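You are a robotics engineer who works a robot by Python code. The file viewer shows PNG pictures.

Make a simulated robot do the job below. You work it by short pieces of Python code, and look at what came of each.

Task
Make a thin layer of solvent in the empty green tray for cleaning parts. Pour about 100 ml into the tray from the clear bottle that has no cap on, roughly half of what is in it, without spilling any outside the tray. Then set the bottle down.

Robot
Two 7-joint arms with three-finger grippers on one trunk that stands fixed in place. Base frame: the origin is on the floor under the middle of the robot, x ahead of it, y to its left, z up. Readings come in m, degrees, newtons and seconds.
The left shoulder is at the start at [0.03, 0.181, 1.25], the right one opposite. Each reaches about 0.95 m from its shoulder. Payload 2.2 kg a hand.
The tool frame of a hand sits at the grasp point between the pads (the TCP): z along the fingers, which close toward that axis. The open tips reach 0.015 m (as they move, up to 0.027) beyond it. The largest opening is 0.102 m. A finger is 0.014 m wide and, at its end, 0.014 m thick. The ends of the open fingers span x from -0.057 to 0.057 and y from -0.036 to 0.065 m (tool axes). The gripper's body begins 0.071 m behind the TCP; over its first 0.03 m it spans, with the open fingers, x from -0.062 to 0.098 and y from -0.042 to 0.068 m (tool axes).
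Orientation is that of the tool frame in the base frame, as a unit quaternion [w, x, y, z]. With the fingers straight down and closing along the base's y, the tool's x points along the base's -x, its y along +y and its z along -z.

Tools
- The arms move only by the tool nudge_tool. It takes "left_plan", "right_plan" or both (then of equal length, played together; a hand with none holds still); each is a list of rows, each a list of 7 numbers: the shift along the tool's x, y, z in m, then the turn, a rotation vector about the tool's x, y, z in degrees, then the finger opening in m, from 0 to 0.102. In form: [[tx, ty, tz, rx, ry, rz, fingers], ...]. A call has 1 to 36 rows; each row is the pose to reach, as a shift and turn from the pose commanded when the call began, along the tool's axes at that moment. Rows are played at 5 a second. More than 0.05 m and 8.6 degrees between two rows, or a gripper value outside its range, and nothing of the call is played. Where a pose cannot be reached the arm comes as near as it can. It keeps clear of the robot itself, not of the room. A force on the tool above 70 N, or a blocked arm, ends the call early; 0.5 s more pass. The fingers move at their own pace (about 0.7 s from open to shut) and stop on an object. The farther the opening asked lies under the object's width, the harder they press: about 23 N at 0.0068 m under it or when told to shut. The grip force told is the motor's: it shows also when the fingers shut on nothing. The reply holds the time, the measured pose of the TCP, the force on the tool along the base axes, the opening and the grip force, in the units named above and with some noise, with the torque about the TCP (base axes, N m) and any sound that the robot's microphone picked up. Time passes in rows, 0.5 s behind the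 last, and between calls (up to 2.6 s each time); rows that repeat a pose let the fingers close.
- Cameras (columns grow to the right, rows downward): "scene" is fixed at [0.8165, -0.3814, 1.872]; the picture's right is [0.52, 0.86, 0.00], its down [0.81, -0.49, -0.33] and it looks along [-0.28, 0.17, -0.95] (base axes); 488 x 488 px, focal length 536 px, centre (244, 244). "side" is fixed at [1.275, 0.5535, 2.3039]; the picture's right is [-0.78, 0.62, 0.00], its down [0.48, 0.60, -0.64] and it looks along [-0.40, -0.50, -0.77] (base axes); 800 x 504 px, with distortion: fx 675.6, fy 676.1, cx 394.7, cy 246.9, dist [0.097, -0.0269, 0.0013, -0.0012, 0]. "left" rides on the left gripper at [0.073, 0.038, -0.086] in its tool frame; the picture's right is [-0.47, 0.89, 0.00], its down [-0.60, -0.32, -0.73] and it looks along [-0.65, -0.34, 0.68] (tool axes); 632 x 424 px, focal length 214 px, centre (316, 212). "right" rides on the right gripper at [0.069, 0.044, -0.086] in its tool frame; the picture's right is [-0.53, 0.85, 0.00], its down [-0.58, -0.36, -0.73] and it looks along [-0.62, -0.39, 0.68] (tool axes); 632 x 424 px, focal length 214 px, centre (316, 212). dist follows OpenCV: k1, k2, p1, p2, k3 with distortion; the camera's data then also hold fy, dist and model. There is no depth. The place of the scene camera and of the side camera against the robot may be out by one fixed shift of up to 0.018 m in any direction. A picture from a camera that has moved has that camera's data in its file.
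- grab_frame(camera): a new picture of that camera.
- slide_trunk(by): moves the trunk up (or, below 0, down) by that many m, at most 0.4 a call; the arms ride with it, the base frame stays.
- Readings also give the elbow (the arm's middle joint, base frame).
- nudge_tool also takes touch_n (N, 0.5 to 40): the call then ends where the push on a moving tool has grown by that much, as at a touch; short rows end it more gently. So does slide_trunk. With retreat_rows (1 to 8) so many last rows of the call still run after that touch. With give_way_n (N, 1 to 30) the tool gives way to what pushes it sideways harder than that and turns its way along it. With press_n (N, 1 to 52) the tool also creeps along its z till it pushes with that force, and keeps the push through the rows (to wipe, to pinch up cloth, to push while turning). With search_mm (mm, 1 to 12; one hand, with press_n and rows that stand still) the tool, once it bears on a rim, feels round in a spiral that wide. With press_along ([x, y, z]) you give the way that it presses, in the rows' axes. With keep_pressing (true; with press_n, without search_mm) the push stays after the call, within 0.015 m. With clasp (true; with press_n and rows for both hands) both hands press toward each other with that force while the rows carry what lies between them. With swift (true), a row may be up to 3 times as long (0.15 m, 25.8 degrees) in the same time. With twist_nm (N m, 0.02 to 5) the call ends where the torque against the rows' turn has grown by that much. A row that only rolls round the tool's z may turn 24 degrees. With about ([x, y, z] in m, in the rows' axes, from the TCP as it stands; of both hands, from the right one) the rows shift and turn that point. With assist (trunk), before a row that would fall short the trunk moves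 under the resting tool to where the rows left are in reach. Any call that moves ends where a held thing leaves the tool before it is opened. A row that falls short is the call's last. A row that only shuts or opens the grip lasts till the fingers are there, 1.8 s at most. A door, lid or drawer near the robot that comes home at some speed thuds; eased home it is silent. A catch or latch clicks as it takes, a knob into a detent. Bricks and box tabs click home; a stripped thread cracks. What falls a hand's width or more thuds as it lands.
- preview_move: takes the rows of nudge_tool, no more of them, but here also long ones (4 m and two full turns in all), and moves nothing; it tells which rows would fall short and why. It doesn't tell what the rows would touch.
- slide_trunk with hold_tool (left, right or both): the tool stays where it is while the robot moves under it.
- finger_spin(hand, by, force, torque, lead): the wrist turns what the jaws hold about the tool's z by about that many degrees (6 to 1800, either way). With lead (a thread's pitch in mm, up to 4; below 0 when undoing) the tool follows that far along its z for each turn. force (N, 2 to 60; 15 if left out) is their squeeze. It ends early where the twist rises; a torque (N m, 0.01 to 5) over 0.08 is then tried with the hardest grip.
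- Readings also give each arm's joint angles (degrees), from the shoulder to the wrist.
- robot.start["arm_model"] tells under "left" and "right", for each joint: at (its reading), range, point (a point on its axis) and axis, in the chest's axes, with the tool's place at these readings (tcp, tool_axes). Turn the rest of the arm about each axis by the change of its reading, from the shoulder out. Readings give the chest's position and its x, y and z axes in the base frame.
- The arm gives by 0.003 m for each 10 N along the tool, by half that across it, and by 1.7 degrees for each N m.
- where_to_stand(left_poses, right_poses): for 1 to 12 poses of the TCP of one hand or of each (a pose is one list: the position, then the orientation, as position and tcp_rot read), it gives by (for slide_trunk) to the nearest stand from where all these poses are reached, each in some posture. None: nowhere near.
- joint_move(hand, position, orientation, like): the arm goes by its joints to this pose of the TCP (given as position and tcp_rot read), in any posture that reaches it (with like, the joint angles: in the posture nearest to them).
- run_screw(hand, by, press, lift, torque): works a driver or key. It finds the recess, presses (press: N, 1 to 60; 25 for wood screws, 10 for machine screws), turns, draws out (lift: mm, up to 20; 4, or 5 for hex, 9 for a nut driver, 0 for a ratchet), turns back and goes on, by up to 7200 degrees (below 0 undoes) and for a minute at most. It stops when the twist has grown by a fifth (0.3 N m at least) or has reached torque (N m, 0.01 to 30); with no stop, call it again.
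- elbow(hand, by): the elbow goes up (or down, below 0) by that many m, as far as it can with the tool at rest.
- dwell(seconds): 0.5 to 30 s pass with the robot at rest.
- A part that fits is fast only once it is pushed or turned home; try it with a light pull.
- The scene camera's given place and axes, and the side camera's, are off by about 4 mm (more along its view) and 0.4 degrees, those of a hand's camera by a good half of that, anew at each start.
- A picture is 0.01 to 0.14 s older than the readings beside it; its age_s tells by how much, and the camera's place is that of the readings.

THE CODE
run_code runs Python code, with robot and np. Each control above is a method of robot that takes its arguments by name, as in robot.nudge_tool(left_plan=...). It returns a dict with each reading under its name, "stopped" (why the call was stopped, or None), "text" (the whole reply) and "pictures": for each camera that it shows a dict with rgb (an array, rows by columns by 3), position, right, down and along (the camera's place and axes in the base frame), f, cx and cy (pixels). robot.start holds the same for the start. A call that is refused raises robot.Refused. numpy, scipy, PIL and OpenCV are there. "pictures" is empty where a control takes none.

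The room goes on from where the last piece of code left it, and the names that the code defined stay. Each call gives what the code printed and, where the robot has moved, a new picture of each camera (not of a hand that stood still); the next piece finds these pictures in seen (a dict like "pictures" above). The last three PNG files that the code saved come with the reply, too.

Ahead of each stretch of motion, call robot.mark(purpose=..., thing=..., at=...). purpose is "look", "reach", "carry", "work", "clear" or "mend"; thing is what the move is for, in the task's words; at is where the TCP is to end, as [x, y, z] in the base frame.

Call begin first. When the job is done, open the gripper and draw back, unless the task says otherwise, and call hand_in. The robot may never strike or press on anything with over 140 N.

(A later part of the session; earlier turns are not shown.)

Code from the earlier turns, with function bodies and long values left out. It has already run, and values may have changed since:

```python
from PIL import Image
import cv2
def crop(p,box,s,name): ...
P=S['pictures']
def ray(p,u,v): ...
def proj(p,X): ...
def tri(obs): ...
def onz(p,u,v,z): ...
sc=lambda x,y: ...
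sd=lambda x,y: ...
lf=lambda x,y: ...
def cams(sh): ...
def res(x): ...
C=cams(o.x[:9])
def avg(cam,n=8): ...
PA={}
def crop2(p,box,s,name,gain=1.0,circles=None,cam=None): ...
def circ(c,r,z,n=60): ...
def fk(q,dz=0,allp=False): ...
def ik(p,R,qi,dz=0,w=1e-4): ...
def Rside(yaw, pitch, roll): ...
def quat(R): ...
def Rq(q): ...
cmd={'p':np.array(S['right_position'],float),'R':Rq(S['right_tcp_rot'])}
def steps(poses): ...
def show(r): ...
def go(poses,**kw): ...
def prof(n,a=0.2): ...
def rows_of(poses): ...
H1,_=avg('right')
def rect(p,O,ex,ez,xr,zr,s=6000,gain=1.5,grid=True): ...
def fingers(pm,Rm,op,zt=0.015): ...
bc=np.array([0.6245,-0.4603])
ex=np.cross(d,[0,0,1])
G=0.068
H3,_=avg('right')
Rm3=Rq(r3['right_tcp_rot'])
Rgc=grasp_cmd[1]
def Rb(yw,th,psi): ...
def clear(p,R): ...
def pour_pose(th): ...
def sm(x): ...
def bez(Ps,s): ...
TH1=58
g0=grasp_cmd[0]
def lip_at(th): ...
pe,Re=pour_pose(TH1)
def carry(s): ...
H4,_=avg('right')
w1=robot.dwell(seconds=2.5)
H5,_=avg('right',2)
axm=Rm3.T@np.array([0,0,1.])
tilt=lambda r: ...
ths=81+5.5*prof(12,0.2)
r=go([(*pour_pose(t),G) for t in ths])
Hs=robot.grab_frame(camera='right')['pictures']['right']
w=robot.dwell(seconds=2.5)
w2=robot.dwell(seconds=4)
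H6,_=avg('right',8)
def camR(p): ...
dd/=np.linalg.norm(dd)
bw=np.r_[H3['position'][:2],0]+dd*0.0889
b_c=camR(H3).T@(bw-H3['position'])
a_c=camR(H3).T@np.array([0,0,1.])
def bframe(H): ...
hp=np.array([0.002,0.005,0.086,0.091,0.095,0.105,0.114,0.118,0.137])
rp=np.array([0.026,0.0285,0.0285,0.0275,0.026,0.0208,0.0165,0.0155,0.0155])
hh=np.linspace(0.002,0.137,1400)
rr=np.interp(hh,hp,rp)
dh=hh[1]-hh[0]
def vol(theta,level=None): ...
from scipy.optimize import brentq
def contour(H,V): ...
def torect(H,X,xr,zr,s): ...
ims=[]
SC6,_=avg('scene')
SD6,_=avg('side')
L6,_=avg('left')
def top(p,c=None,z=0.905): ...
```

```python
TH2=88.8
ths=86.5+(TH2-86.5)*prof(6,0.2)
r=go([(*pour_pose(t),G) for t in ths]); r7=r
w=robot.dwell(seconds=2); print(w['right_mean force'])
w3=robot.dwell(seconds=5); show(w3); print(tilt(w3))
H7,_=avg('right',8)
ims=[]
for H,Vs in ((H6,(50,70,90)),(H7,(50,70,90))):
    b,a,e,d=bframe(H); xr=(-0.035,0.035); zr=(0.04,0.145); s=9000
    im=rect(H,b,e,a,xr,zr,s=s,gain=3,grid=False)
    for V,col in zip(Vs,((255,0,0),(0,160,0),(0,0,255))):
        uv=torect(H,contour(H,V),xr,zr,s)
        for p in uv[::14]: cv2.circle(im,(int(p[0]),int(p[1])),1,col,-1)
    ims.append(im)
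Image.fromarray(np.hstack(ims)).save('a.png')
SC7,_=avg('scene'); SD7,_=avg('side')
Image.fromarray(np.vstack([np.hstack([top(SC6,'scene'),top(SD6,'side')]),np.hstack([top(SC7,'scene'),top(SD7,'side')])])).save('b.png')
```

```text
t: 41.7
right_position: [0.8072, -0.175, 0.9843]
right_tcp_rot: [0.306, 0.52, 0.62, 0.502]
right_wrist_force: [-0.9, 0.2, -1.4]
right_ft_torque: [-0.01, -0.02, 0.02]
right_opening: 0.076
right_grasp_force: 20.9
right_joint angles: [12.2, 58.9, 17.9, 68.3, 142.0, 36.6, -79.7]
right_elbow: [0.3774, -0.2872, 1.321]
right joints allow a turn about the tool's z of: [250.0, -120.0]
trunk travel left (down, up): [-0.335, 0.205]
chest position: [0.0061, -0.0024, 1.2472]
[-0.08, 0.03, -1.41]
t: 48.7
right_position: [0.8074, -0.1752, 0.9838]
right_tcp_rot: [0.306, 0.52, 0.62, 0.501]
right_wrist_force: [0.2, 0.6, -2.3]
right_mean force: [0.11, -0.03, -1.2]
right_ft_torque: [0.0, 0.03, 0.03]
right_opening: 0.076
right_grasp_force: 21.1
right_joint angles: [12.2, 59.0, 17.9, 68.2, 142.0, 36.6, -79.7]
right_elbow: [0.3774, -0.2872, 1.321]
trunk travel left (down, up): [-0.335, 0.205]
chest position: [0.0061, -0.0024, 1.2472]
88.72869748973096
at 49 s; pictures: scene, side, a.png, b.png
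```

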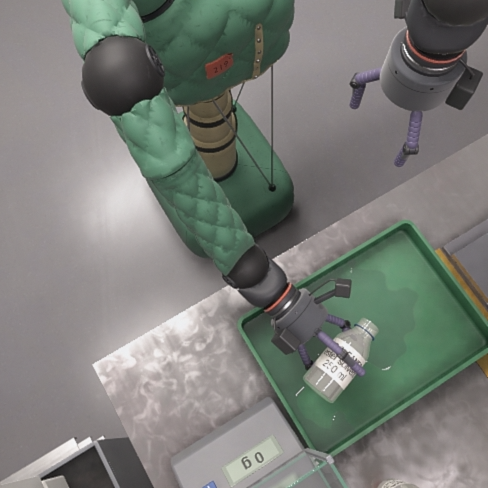

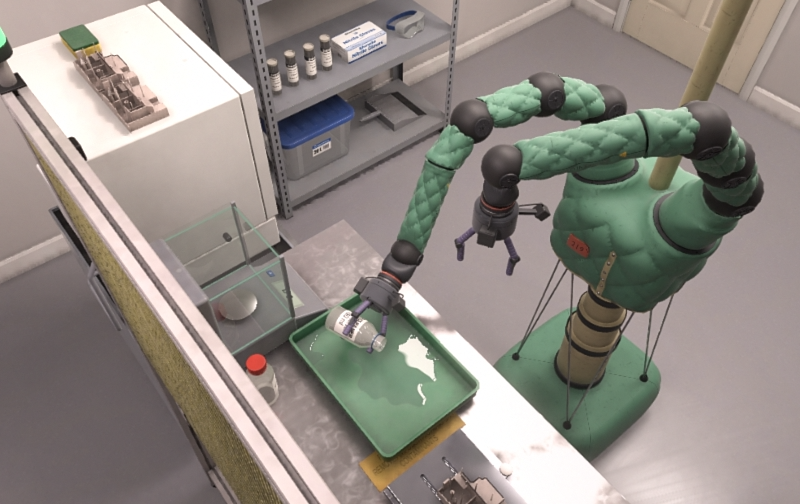

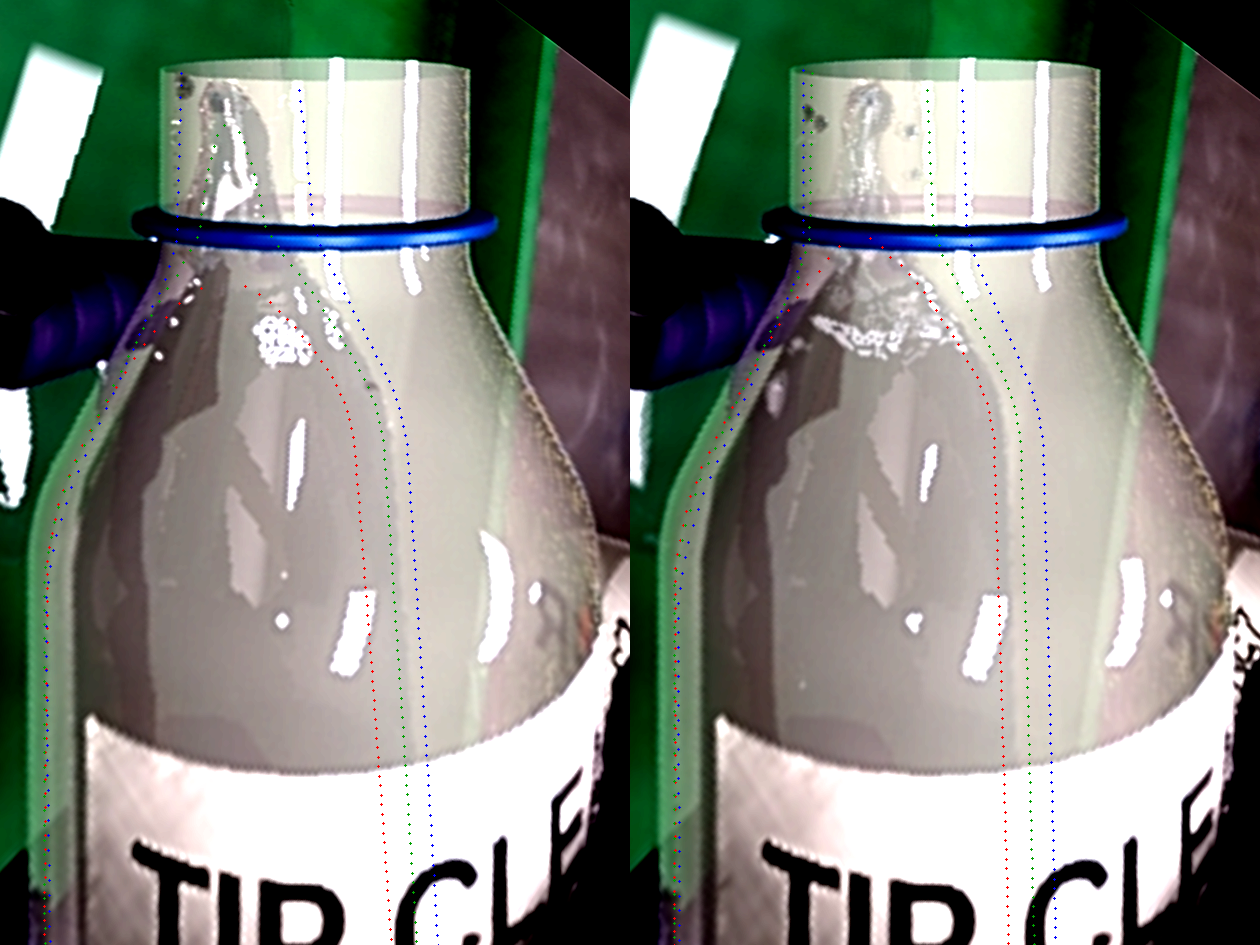

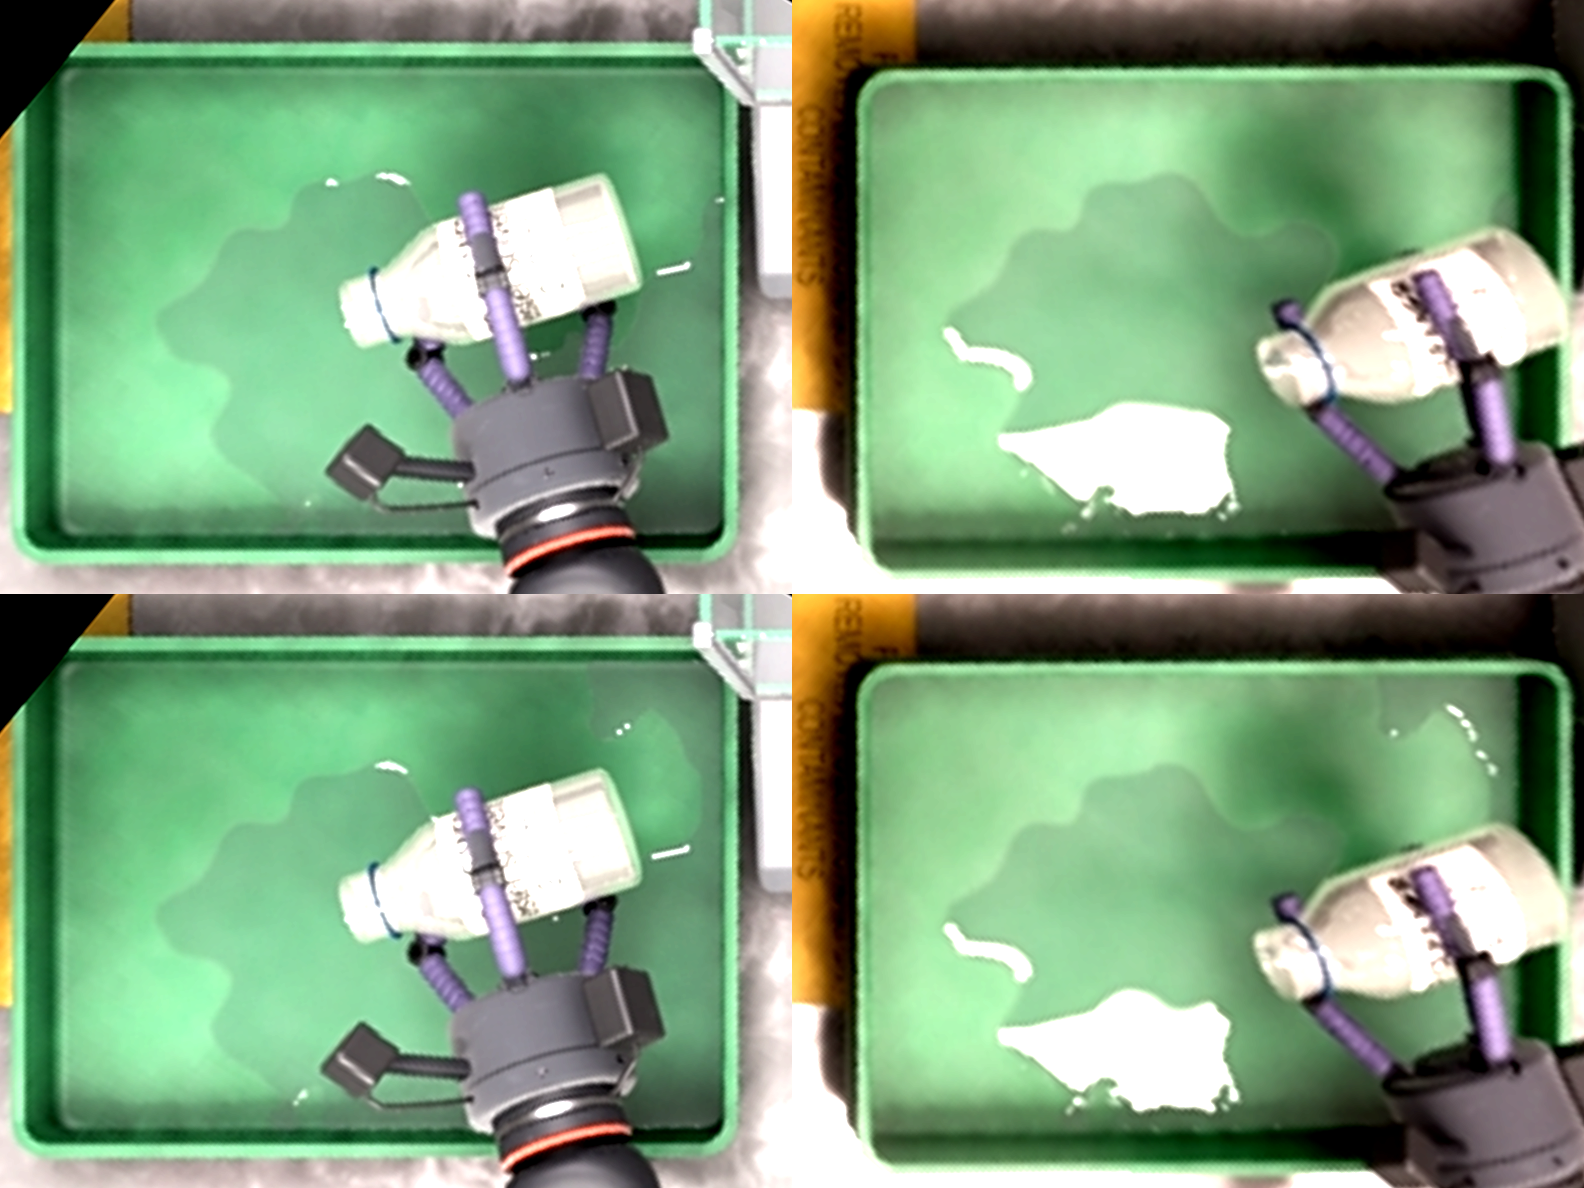

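```python
robot.mark(purpose="work",thing="end the pour: tip the clear bottle back over the green tray",at=[float(x) for x in pe])
ths=TH2+(TH1-TH2)*prof(11,0.35)
r=go([(*pour_pose(t),G) for t in ths]); r8=r
w4=robot.dwell(seconds=3); show(w4)
H8,_=avg('right',8)
ims=[]
for H,Vs in ((H4,(145,165,185)),(H8,(50,70,90))):
    b,a,e,d=bframe(H); xr=(-0.04,0.04); zr=(-0.055,0.145); s=6500
    im=rect(H,b,e,a,xr,zr,s=s,gain=2.5,grid=False)
    for V,col in zip(Vs,((255,0,0),(0,160,0),(0,0,255))):
        uv=torect(H,contour(H,V),xr,zr,s)
        for p in uv[::14]: cv2.circle(im,(int(p[0]),int(p[1])),1,col,-1)
    ims.append(im)
Image.fromarray(np.hstack(ims)).save('a.png')
```

```text
t: 51.6
right_position: [0.8044, -0.1656, 0.9999]
right_tcp_rot: [0.115, 0.621, 0.495, 0.597]
right_wrist_force: [1.2, 0.7, -0.8]
right_ft_torque: [0.01, 0.01, 0.0]
right_opening: 0.076
right_grasp_force: 21.5
right_joint angles: [14.1, 61.2, 11.8, 69.8, 124.1, 39.8, -35.9]
right_elbow: [0.3727, -0.2962, 1.3227]
right joints allow a turn about the tool's z of: [210.0, -140.0]
trunk travel left (down, up): [-0.335, 0.205]
chest position: [0.0061, -0.0024, 1.2472]
t: 54.6
right_position: [0.8043, -0.1657, 0.9999]
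right_tcp_rot: [0.115, 0.621, 0.495, 0.597]
right_wrist_force: [-0.9, 0.8, -1.9]
right_mean force: [-0.04, 0.18, -1.17]
right_ft_torque: [0.04, 0.03, 0.0]
right_opening: 0.076
right_grasp_force: 21.2
right_joint angles: [14.1, 61.2, 11.8, 69.9, 124.0, 39.8, -35.9]
right_elbow: [0.3727, -0.2962, 1.3227]
trunk travel left (down, up): [-0.335, 0.205]
chest position: [0.0061, -0.0025, 1.2472]
at 55 s; pictures: scene, right, side, a.png
```

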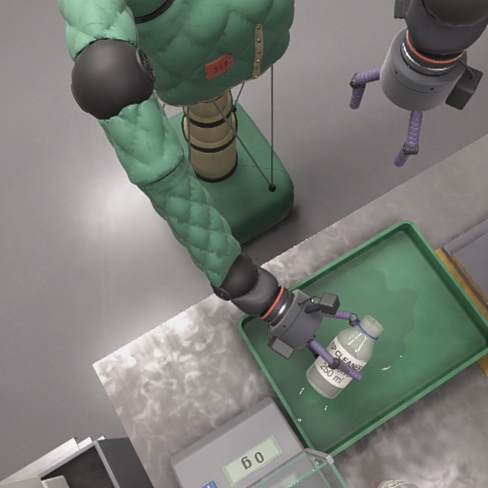

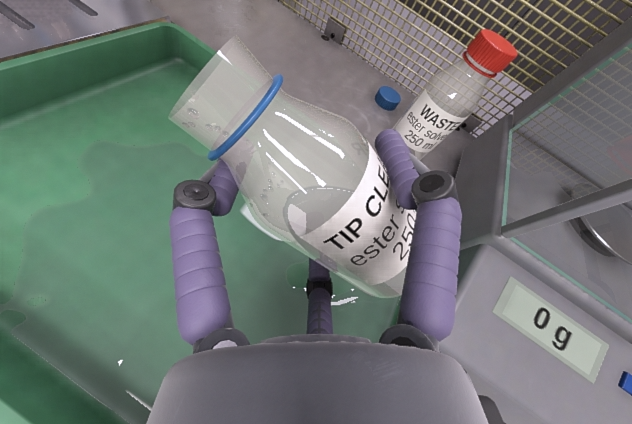

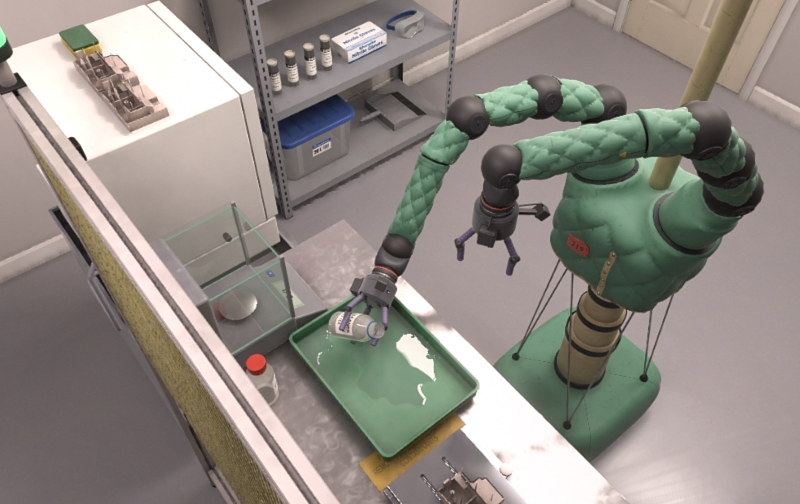

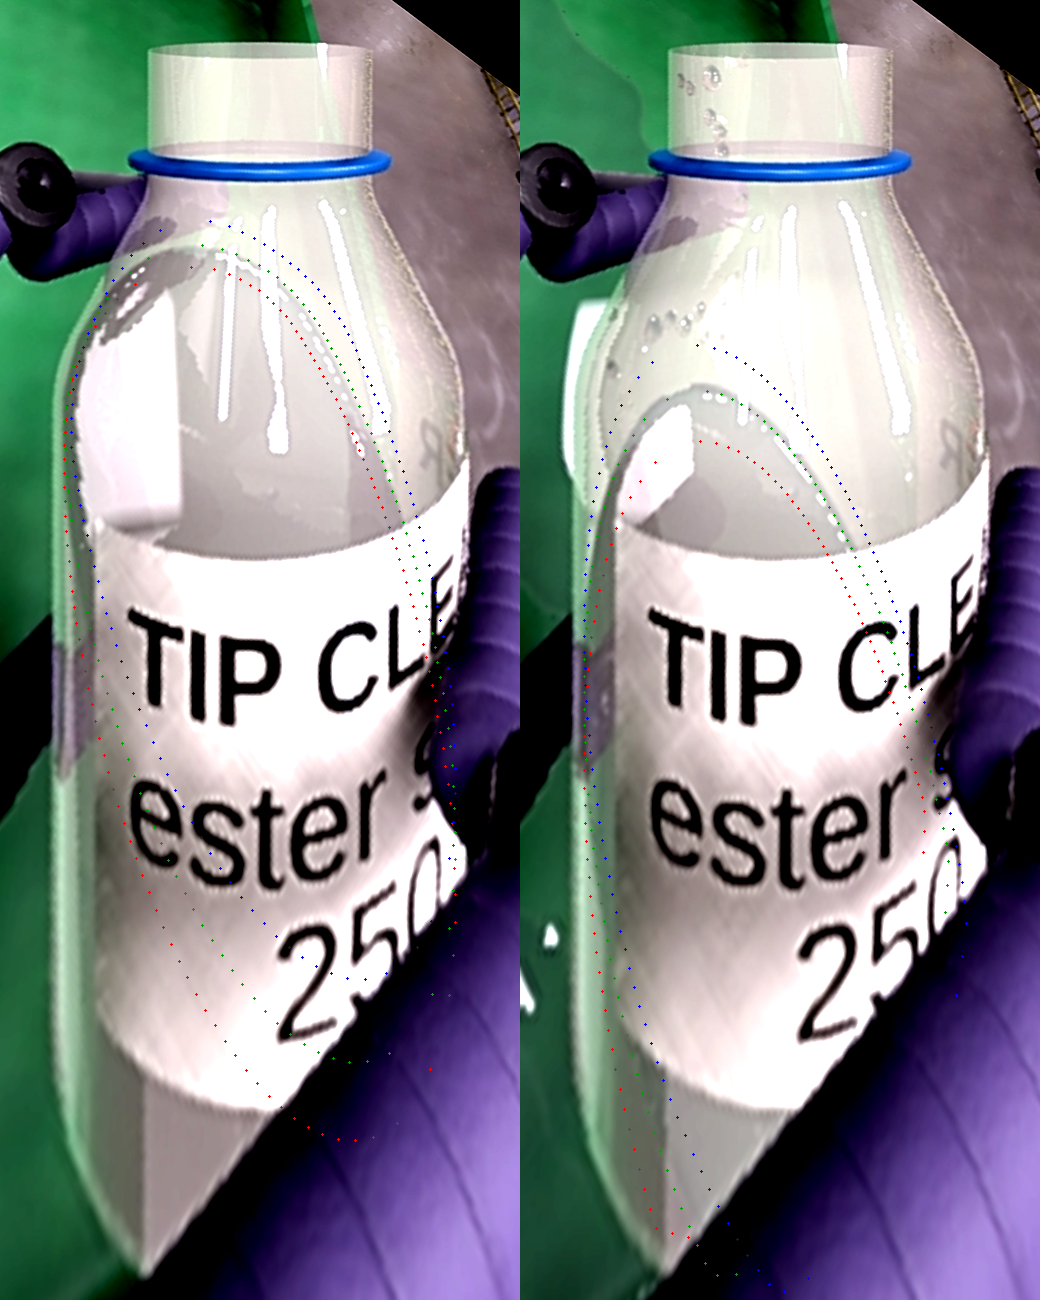

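```python
robot.mark(purpose="carry",thing="clear bottle with no cap",at=[float(x) for x in g0])
poses=[(*carry(1-s),G) for s in prof(29,0.3)]
poses+= [poses[-1]]*4
print(steps(poses))
r=go(poses); r9=r
H9,_=avg('right',6)
Image.fromarray(np.hstack([rect(H,np.r_[bc,0.9],ex,np.array([0,0,1.]),(-0.07,0.07),(-0.08,0.155),s=5000,gain=2) for H in (H3,H9)])).save('a.png')
```

```text
(np.float64(0.023502415041158173), np.float64(6.3682840292363325))
t: 61.3
right_position: [0.6262, -0.4512, 0.9728]
right_tcp_rot: [-0.026, 0.705, -0.064, 0.706]
right_wrist_force: [-0.5, 0.9, -1.0]
right_mean force: [-0.04, 0.19, -1.28]
right_ft_torque: [0.0, -0.01, 0.02]
right_opening: 0.076
right_grasp_force: 21.1
right_joint angles: [42.4, 51.5, 20.2, 87.4, 138.8, 75.2, 0.8]
right_elbow: [0.2774, -0.4433, 1.305]
right joints allow a turn about the tool's z of: [170.0, -170.0]
trunk travel left (down, up): [-0.335, 0.205]
chest position: [0.0043, -0.0019, 1.2492]
at 61 s; pictures: scene, right, side, a.png
```

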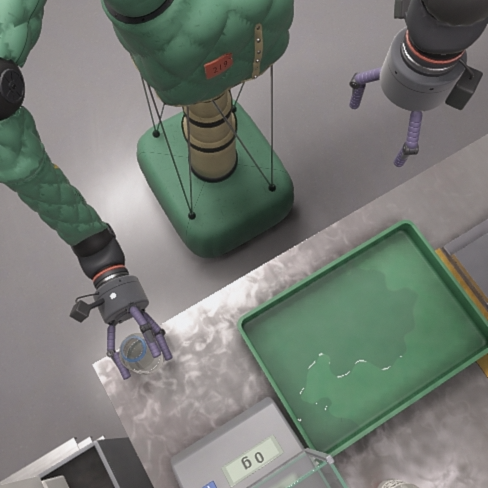

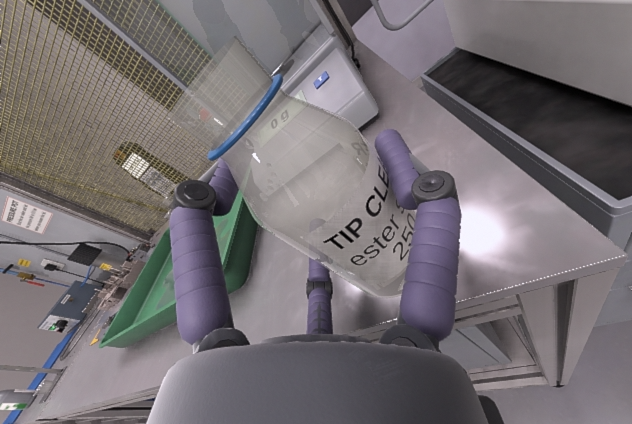

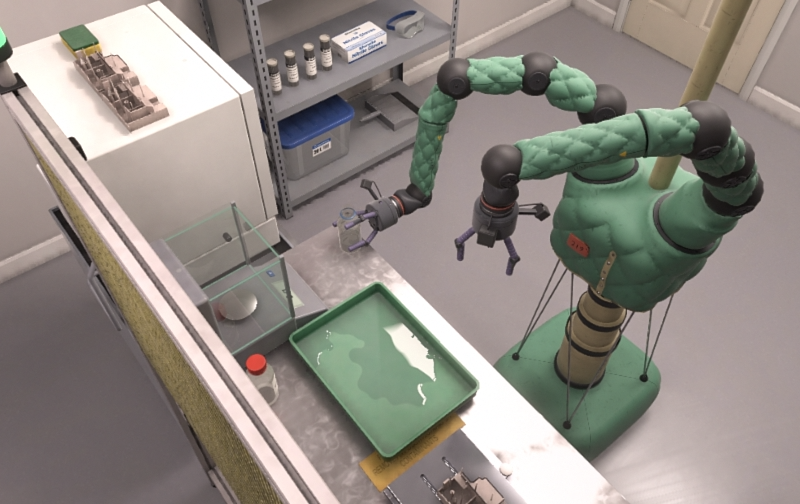

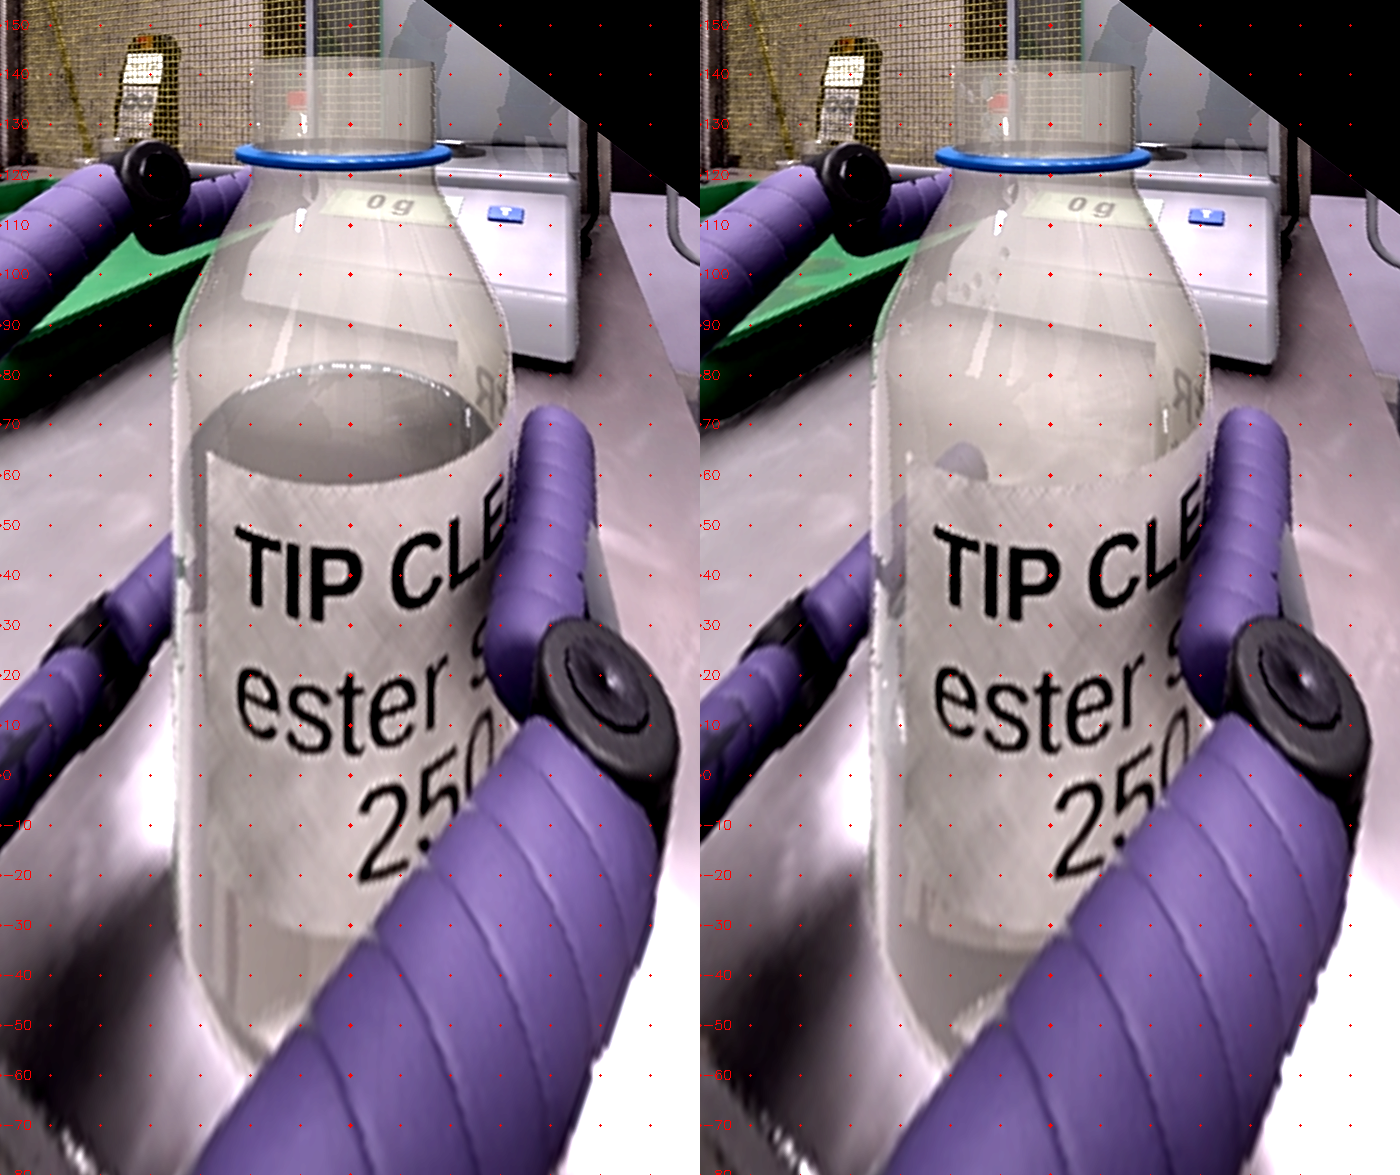

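```python
robot.mark(purpose="carry",thing="clear bottle with no cap",at=[float(x) for x in g0-[0,0,0.002]])
poses=[(g0-[0,0,z],Rgc,G) for z in (0.0007,0.0014,0.002,0.002,0.002,0.002)]
r=go(poses,touch_n=4)
```

```text
t: 62.7
right_position: [0.627, -0.452, 0.972]
right_tcp_rot: [-0.025, 0.704, -0.063, 0.707]
right_wrist_force: [0.2, 0.4, 1.4]
right_ft_torque: [-0.02, -0.05, -0.01]
right_opening: 0.076
right_grasp_force: 21.2
right_joint angles: [42.5, 51.6, 20.1, 87.1, 138.6, 75.1, 0.8]
right_elbow: [0.2789, -0.4409, 1.3024]
right joints allow a turn about the tool's z of: [170.0, -170.0]
trunk travel left (down, up): [-0.334, 0.206]
chest position: [0.0041, -0.0017, 1.2492]
stopped in row 4 (right hand): the force on the tool changed by as much as was asked; the commanded pose now lies on the row's line, as far along as the tool got
at 63 s; pictures: scene, side
```

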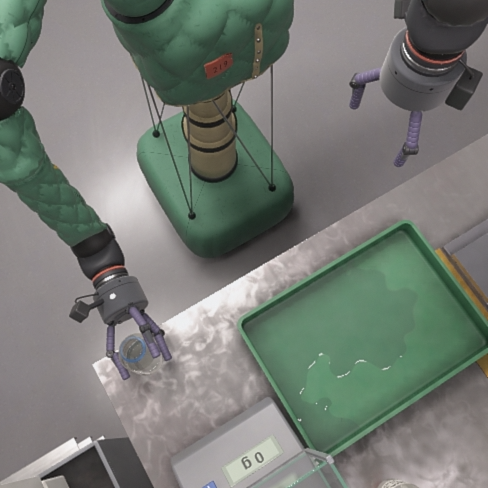

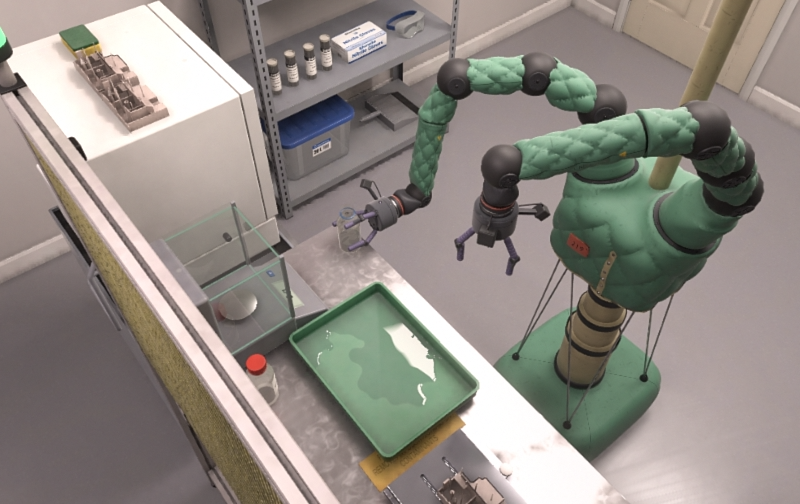

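```python
pa=cmd['p'].copy(); Ra=cmd['R'].copy()
end=pa-Ra[:,2]*0.15+[0,0,0.03]
robot.mark(purpose="clear",thing="clear bottle with no cap",at=[float(x) for x in end])
poses=[(pa,Ra,g) for g in (0.078,0.085,0.094,0.102,0.102,0.102)]
poses+=[(pa-Ra[:,2]*0.15*s+np.array([0,0,0.03])*s**3,Ra,0.102) for s in prof(11,0.35)]
r=go(poses)
H10,_=avg('right',8); SC10,_=avg('scene'); SD10,_=avg('side')
ims=[]
for H in (H1,H10):
    c2=np.array([0.619,-0.4615]); d=np.r_[c2,0]-np.r_[H['position'][:2],0]; print(np.linalg.norm(d),H['position']); d/=np.linalg.norm(d)
    ims.append(rect(H,np.r_[c2,0.9],np.cross(d,[0,0,1]),np.array([0,0,1.]),(-0.06,0.06),(-0.04,0.155),s=5500,gain=2))
Image.fromarray(np.hstack(ims)).save('a.png')
f=lambda p,b,s:cv2.resize(p['rgb'][b[1]:b[3],b[0]:b[2]],None,fx=s,fy=s,interpolation=cv2.INTER_CUBIC)
Image.fromarray(np.vstack([f(p,(80,210,488,488),2.5) for p in (PA['scene'],SC10)])).save('b.png')
Image.fromarray(np.hstack([f(p,(220,190,520,490),2.7) for p in (PA['side'],SD10)])).save('c.png')
```

```text
t: 67.3
right_position: [0.4762, -0.4432, 0.9998]
right_tcp_rot: [-0.025, 0.703, -0.065, 0.707]
right_wrist_force: [-0.6, 0.0, 0.9]
right_ft_torque: [0.02, -0.01, 0.01]
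right_opening: 0.1
right_grasp_force: 0.1
right_joint angles: [55.9, 37.2, 28.8, 106.3, 126.9, 86.8, -6.8]
right_elbow: [0.1989, -0.4823, 1.3447]
right joints allow a turn about the tool's z of: [180.0, -170.0]
trunk travel left (down, up): [-0.334, 0.206]
chest position: [0.0045, -0.0015, 1.2485]
0.1747469599163316 [ 0.4453 -0.4806  1.0434]
0.2340824000218726 [ 0.3869 -0.4919  1.0637]
at 67 s; pictures: scene, right, side, a.png, b.png, c.png
```

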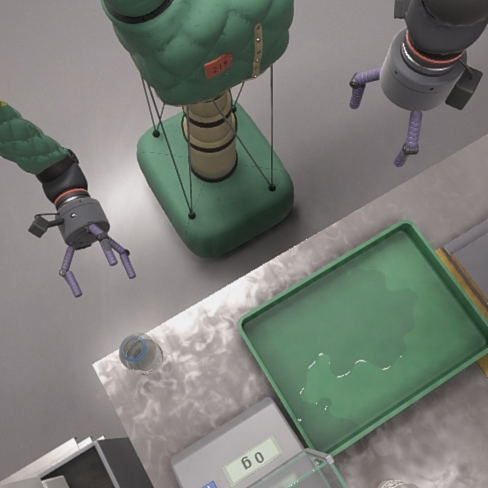

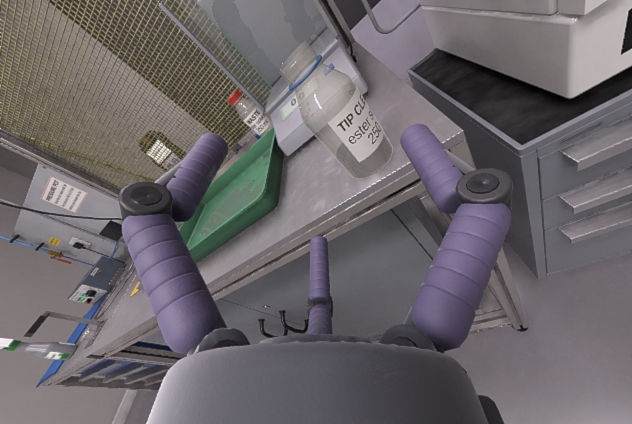

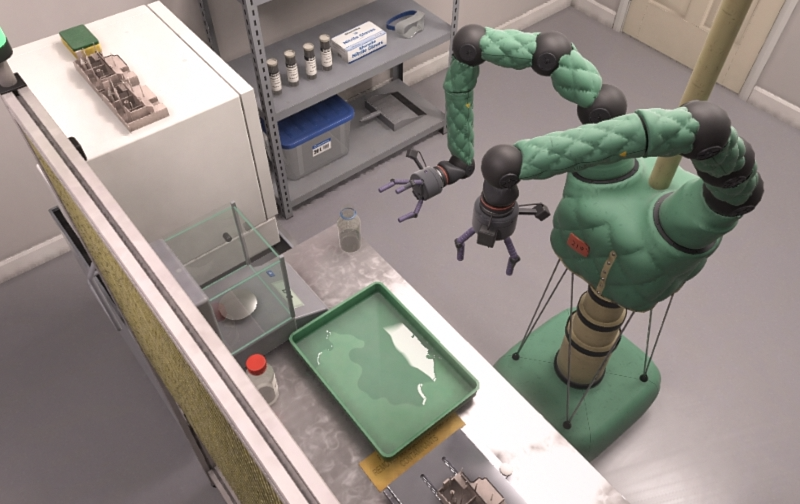

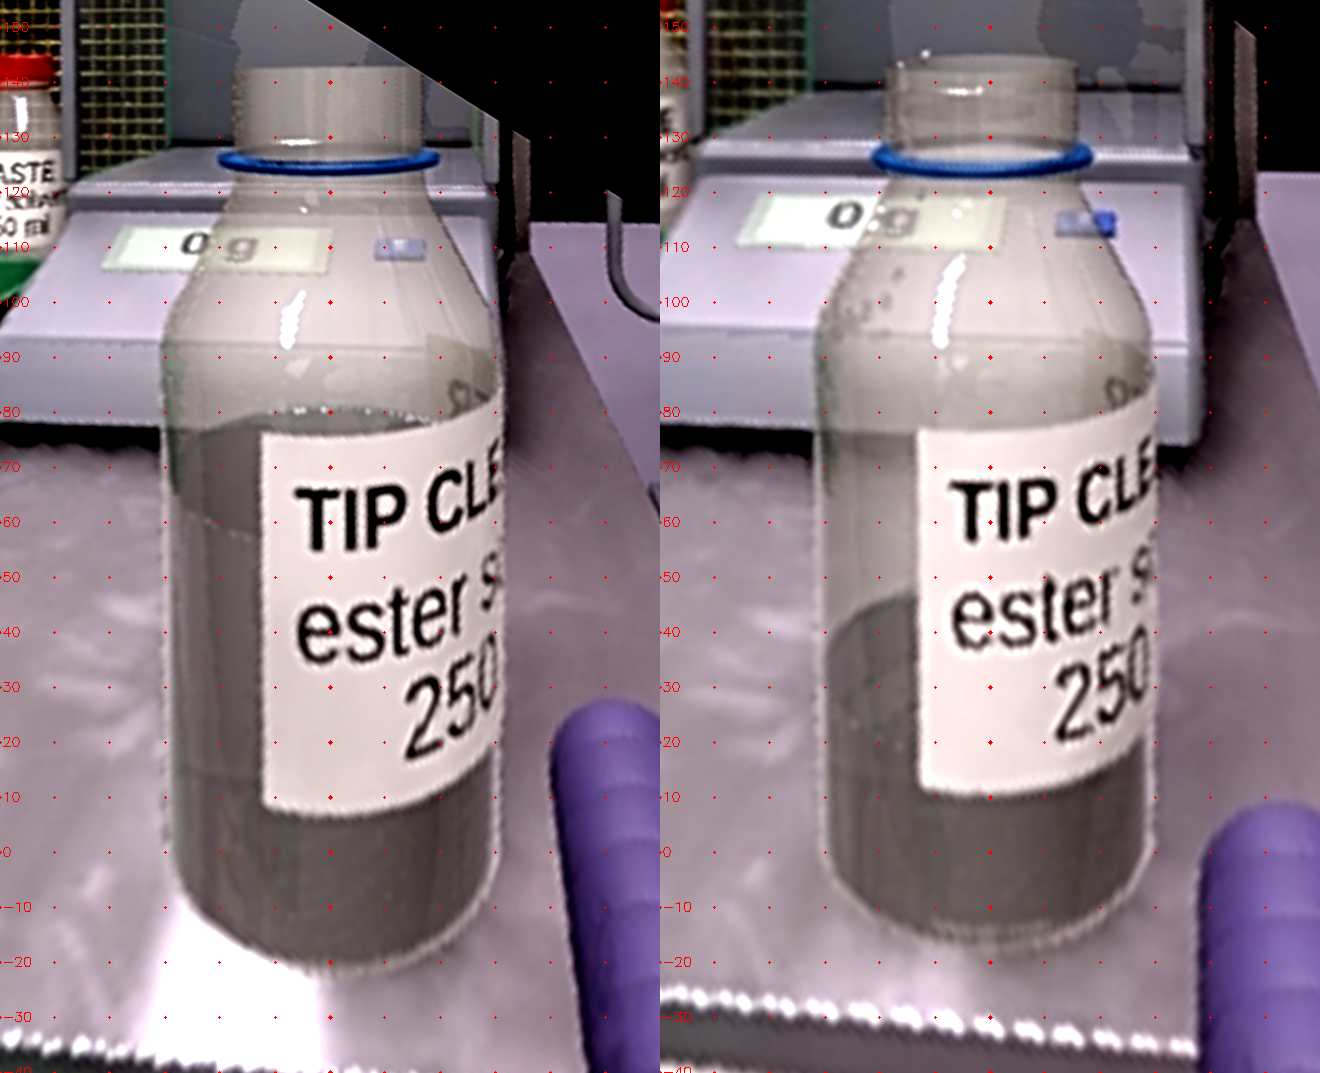

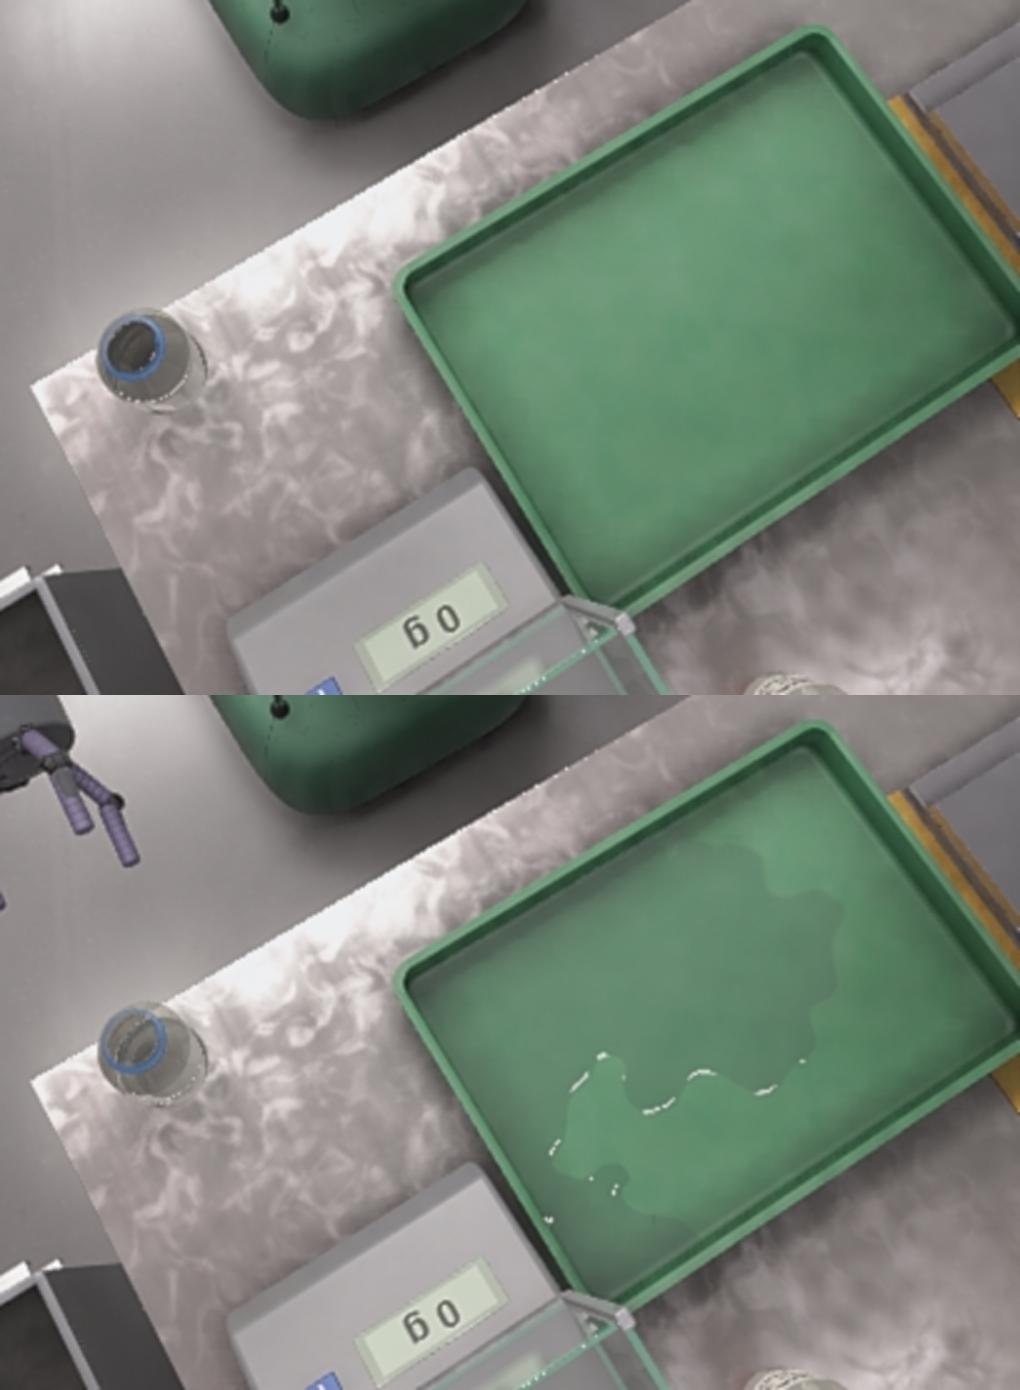

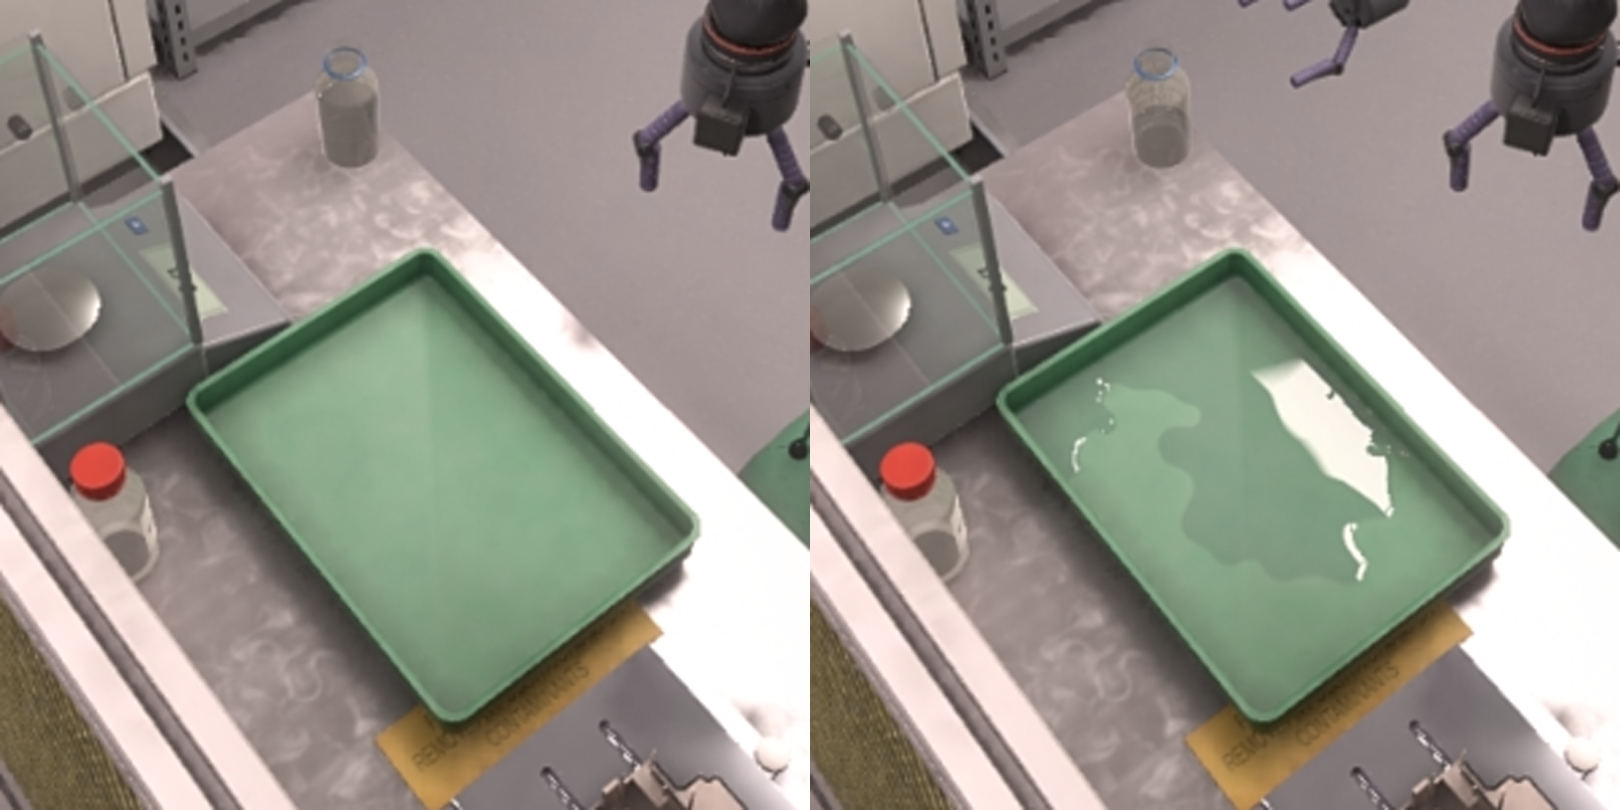

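Request:
hand_in()

```text
Handed in.
```

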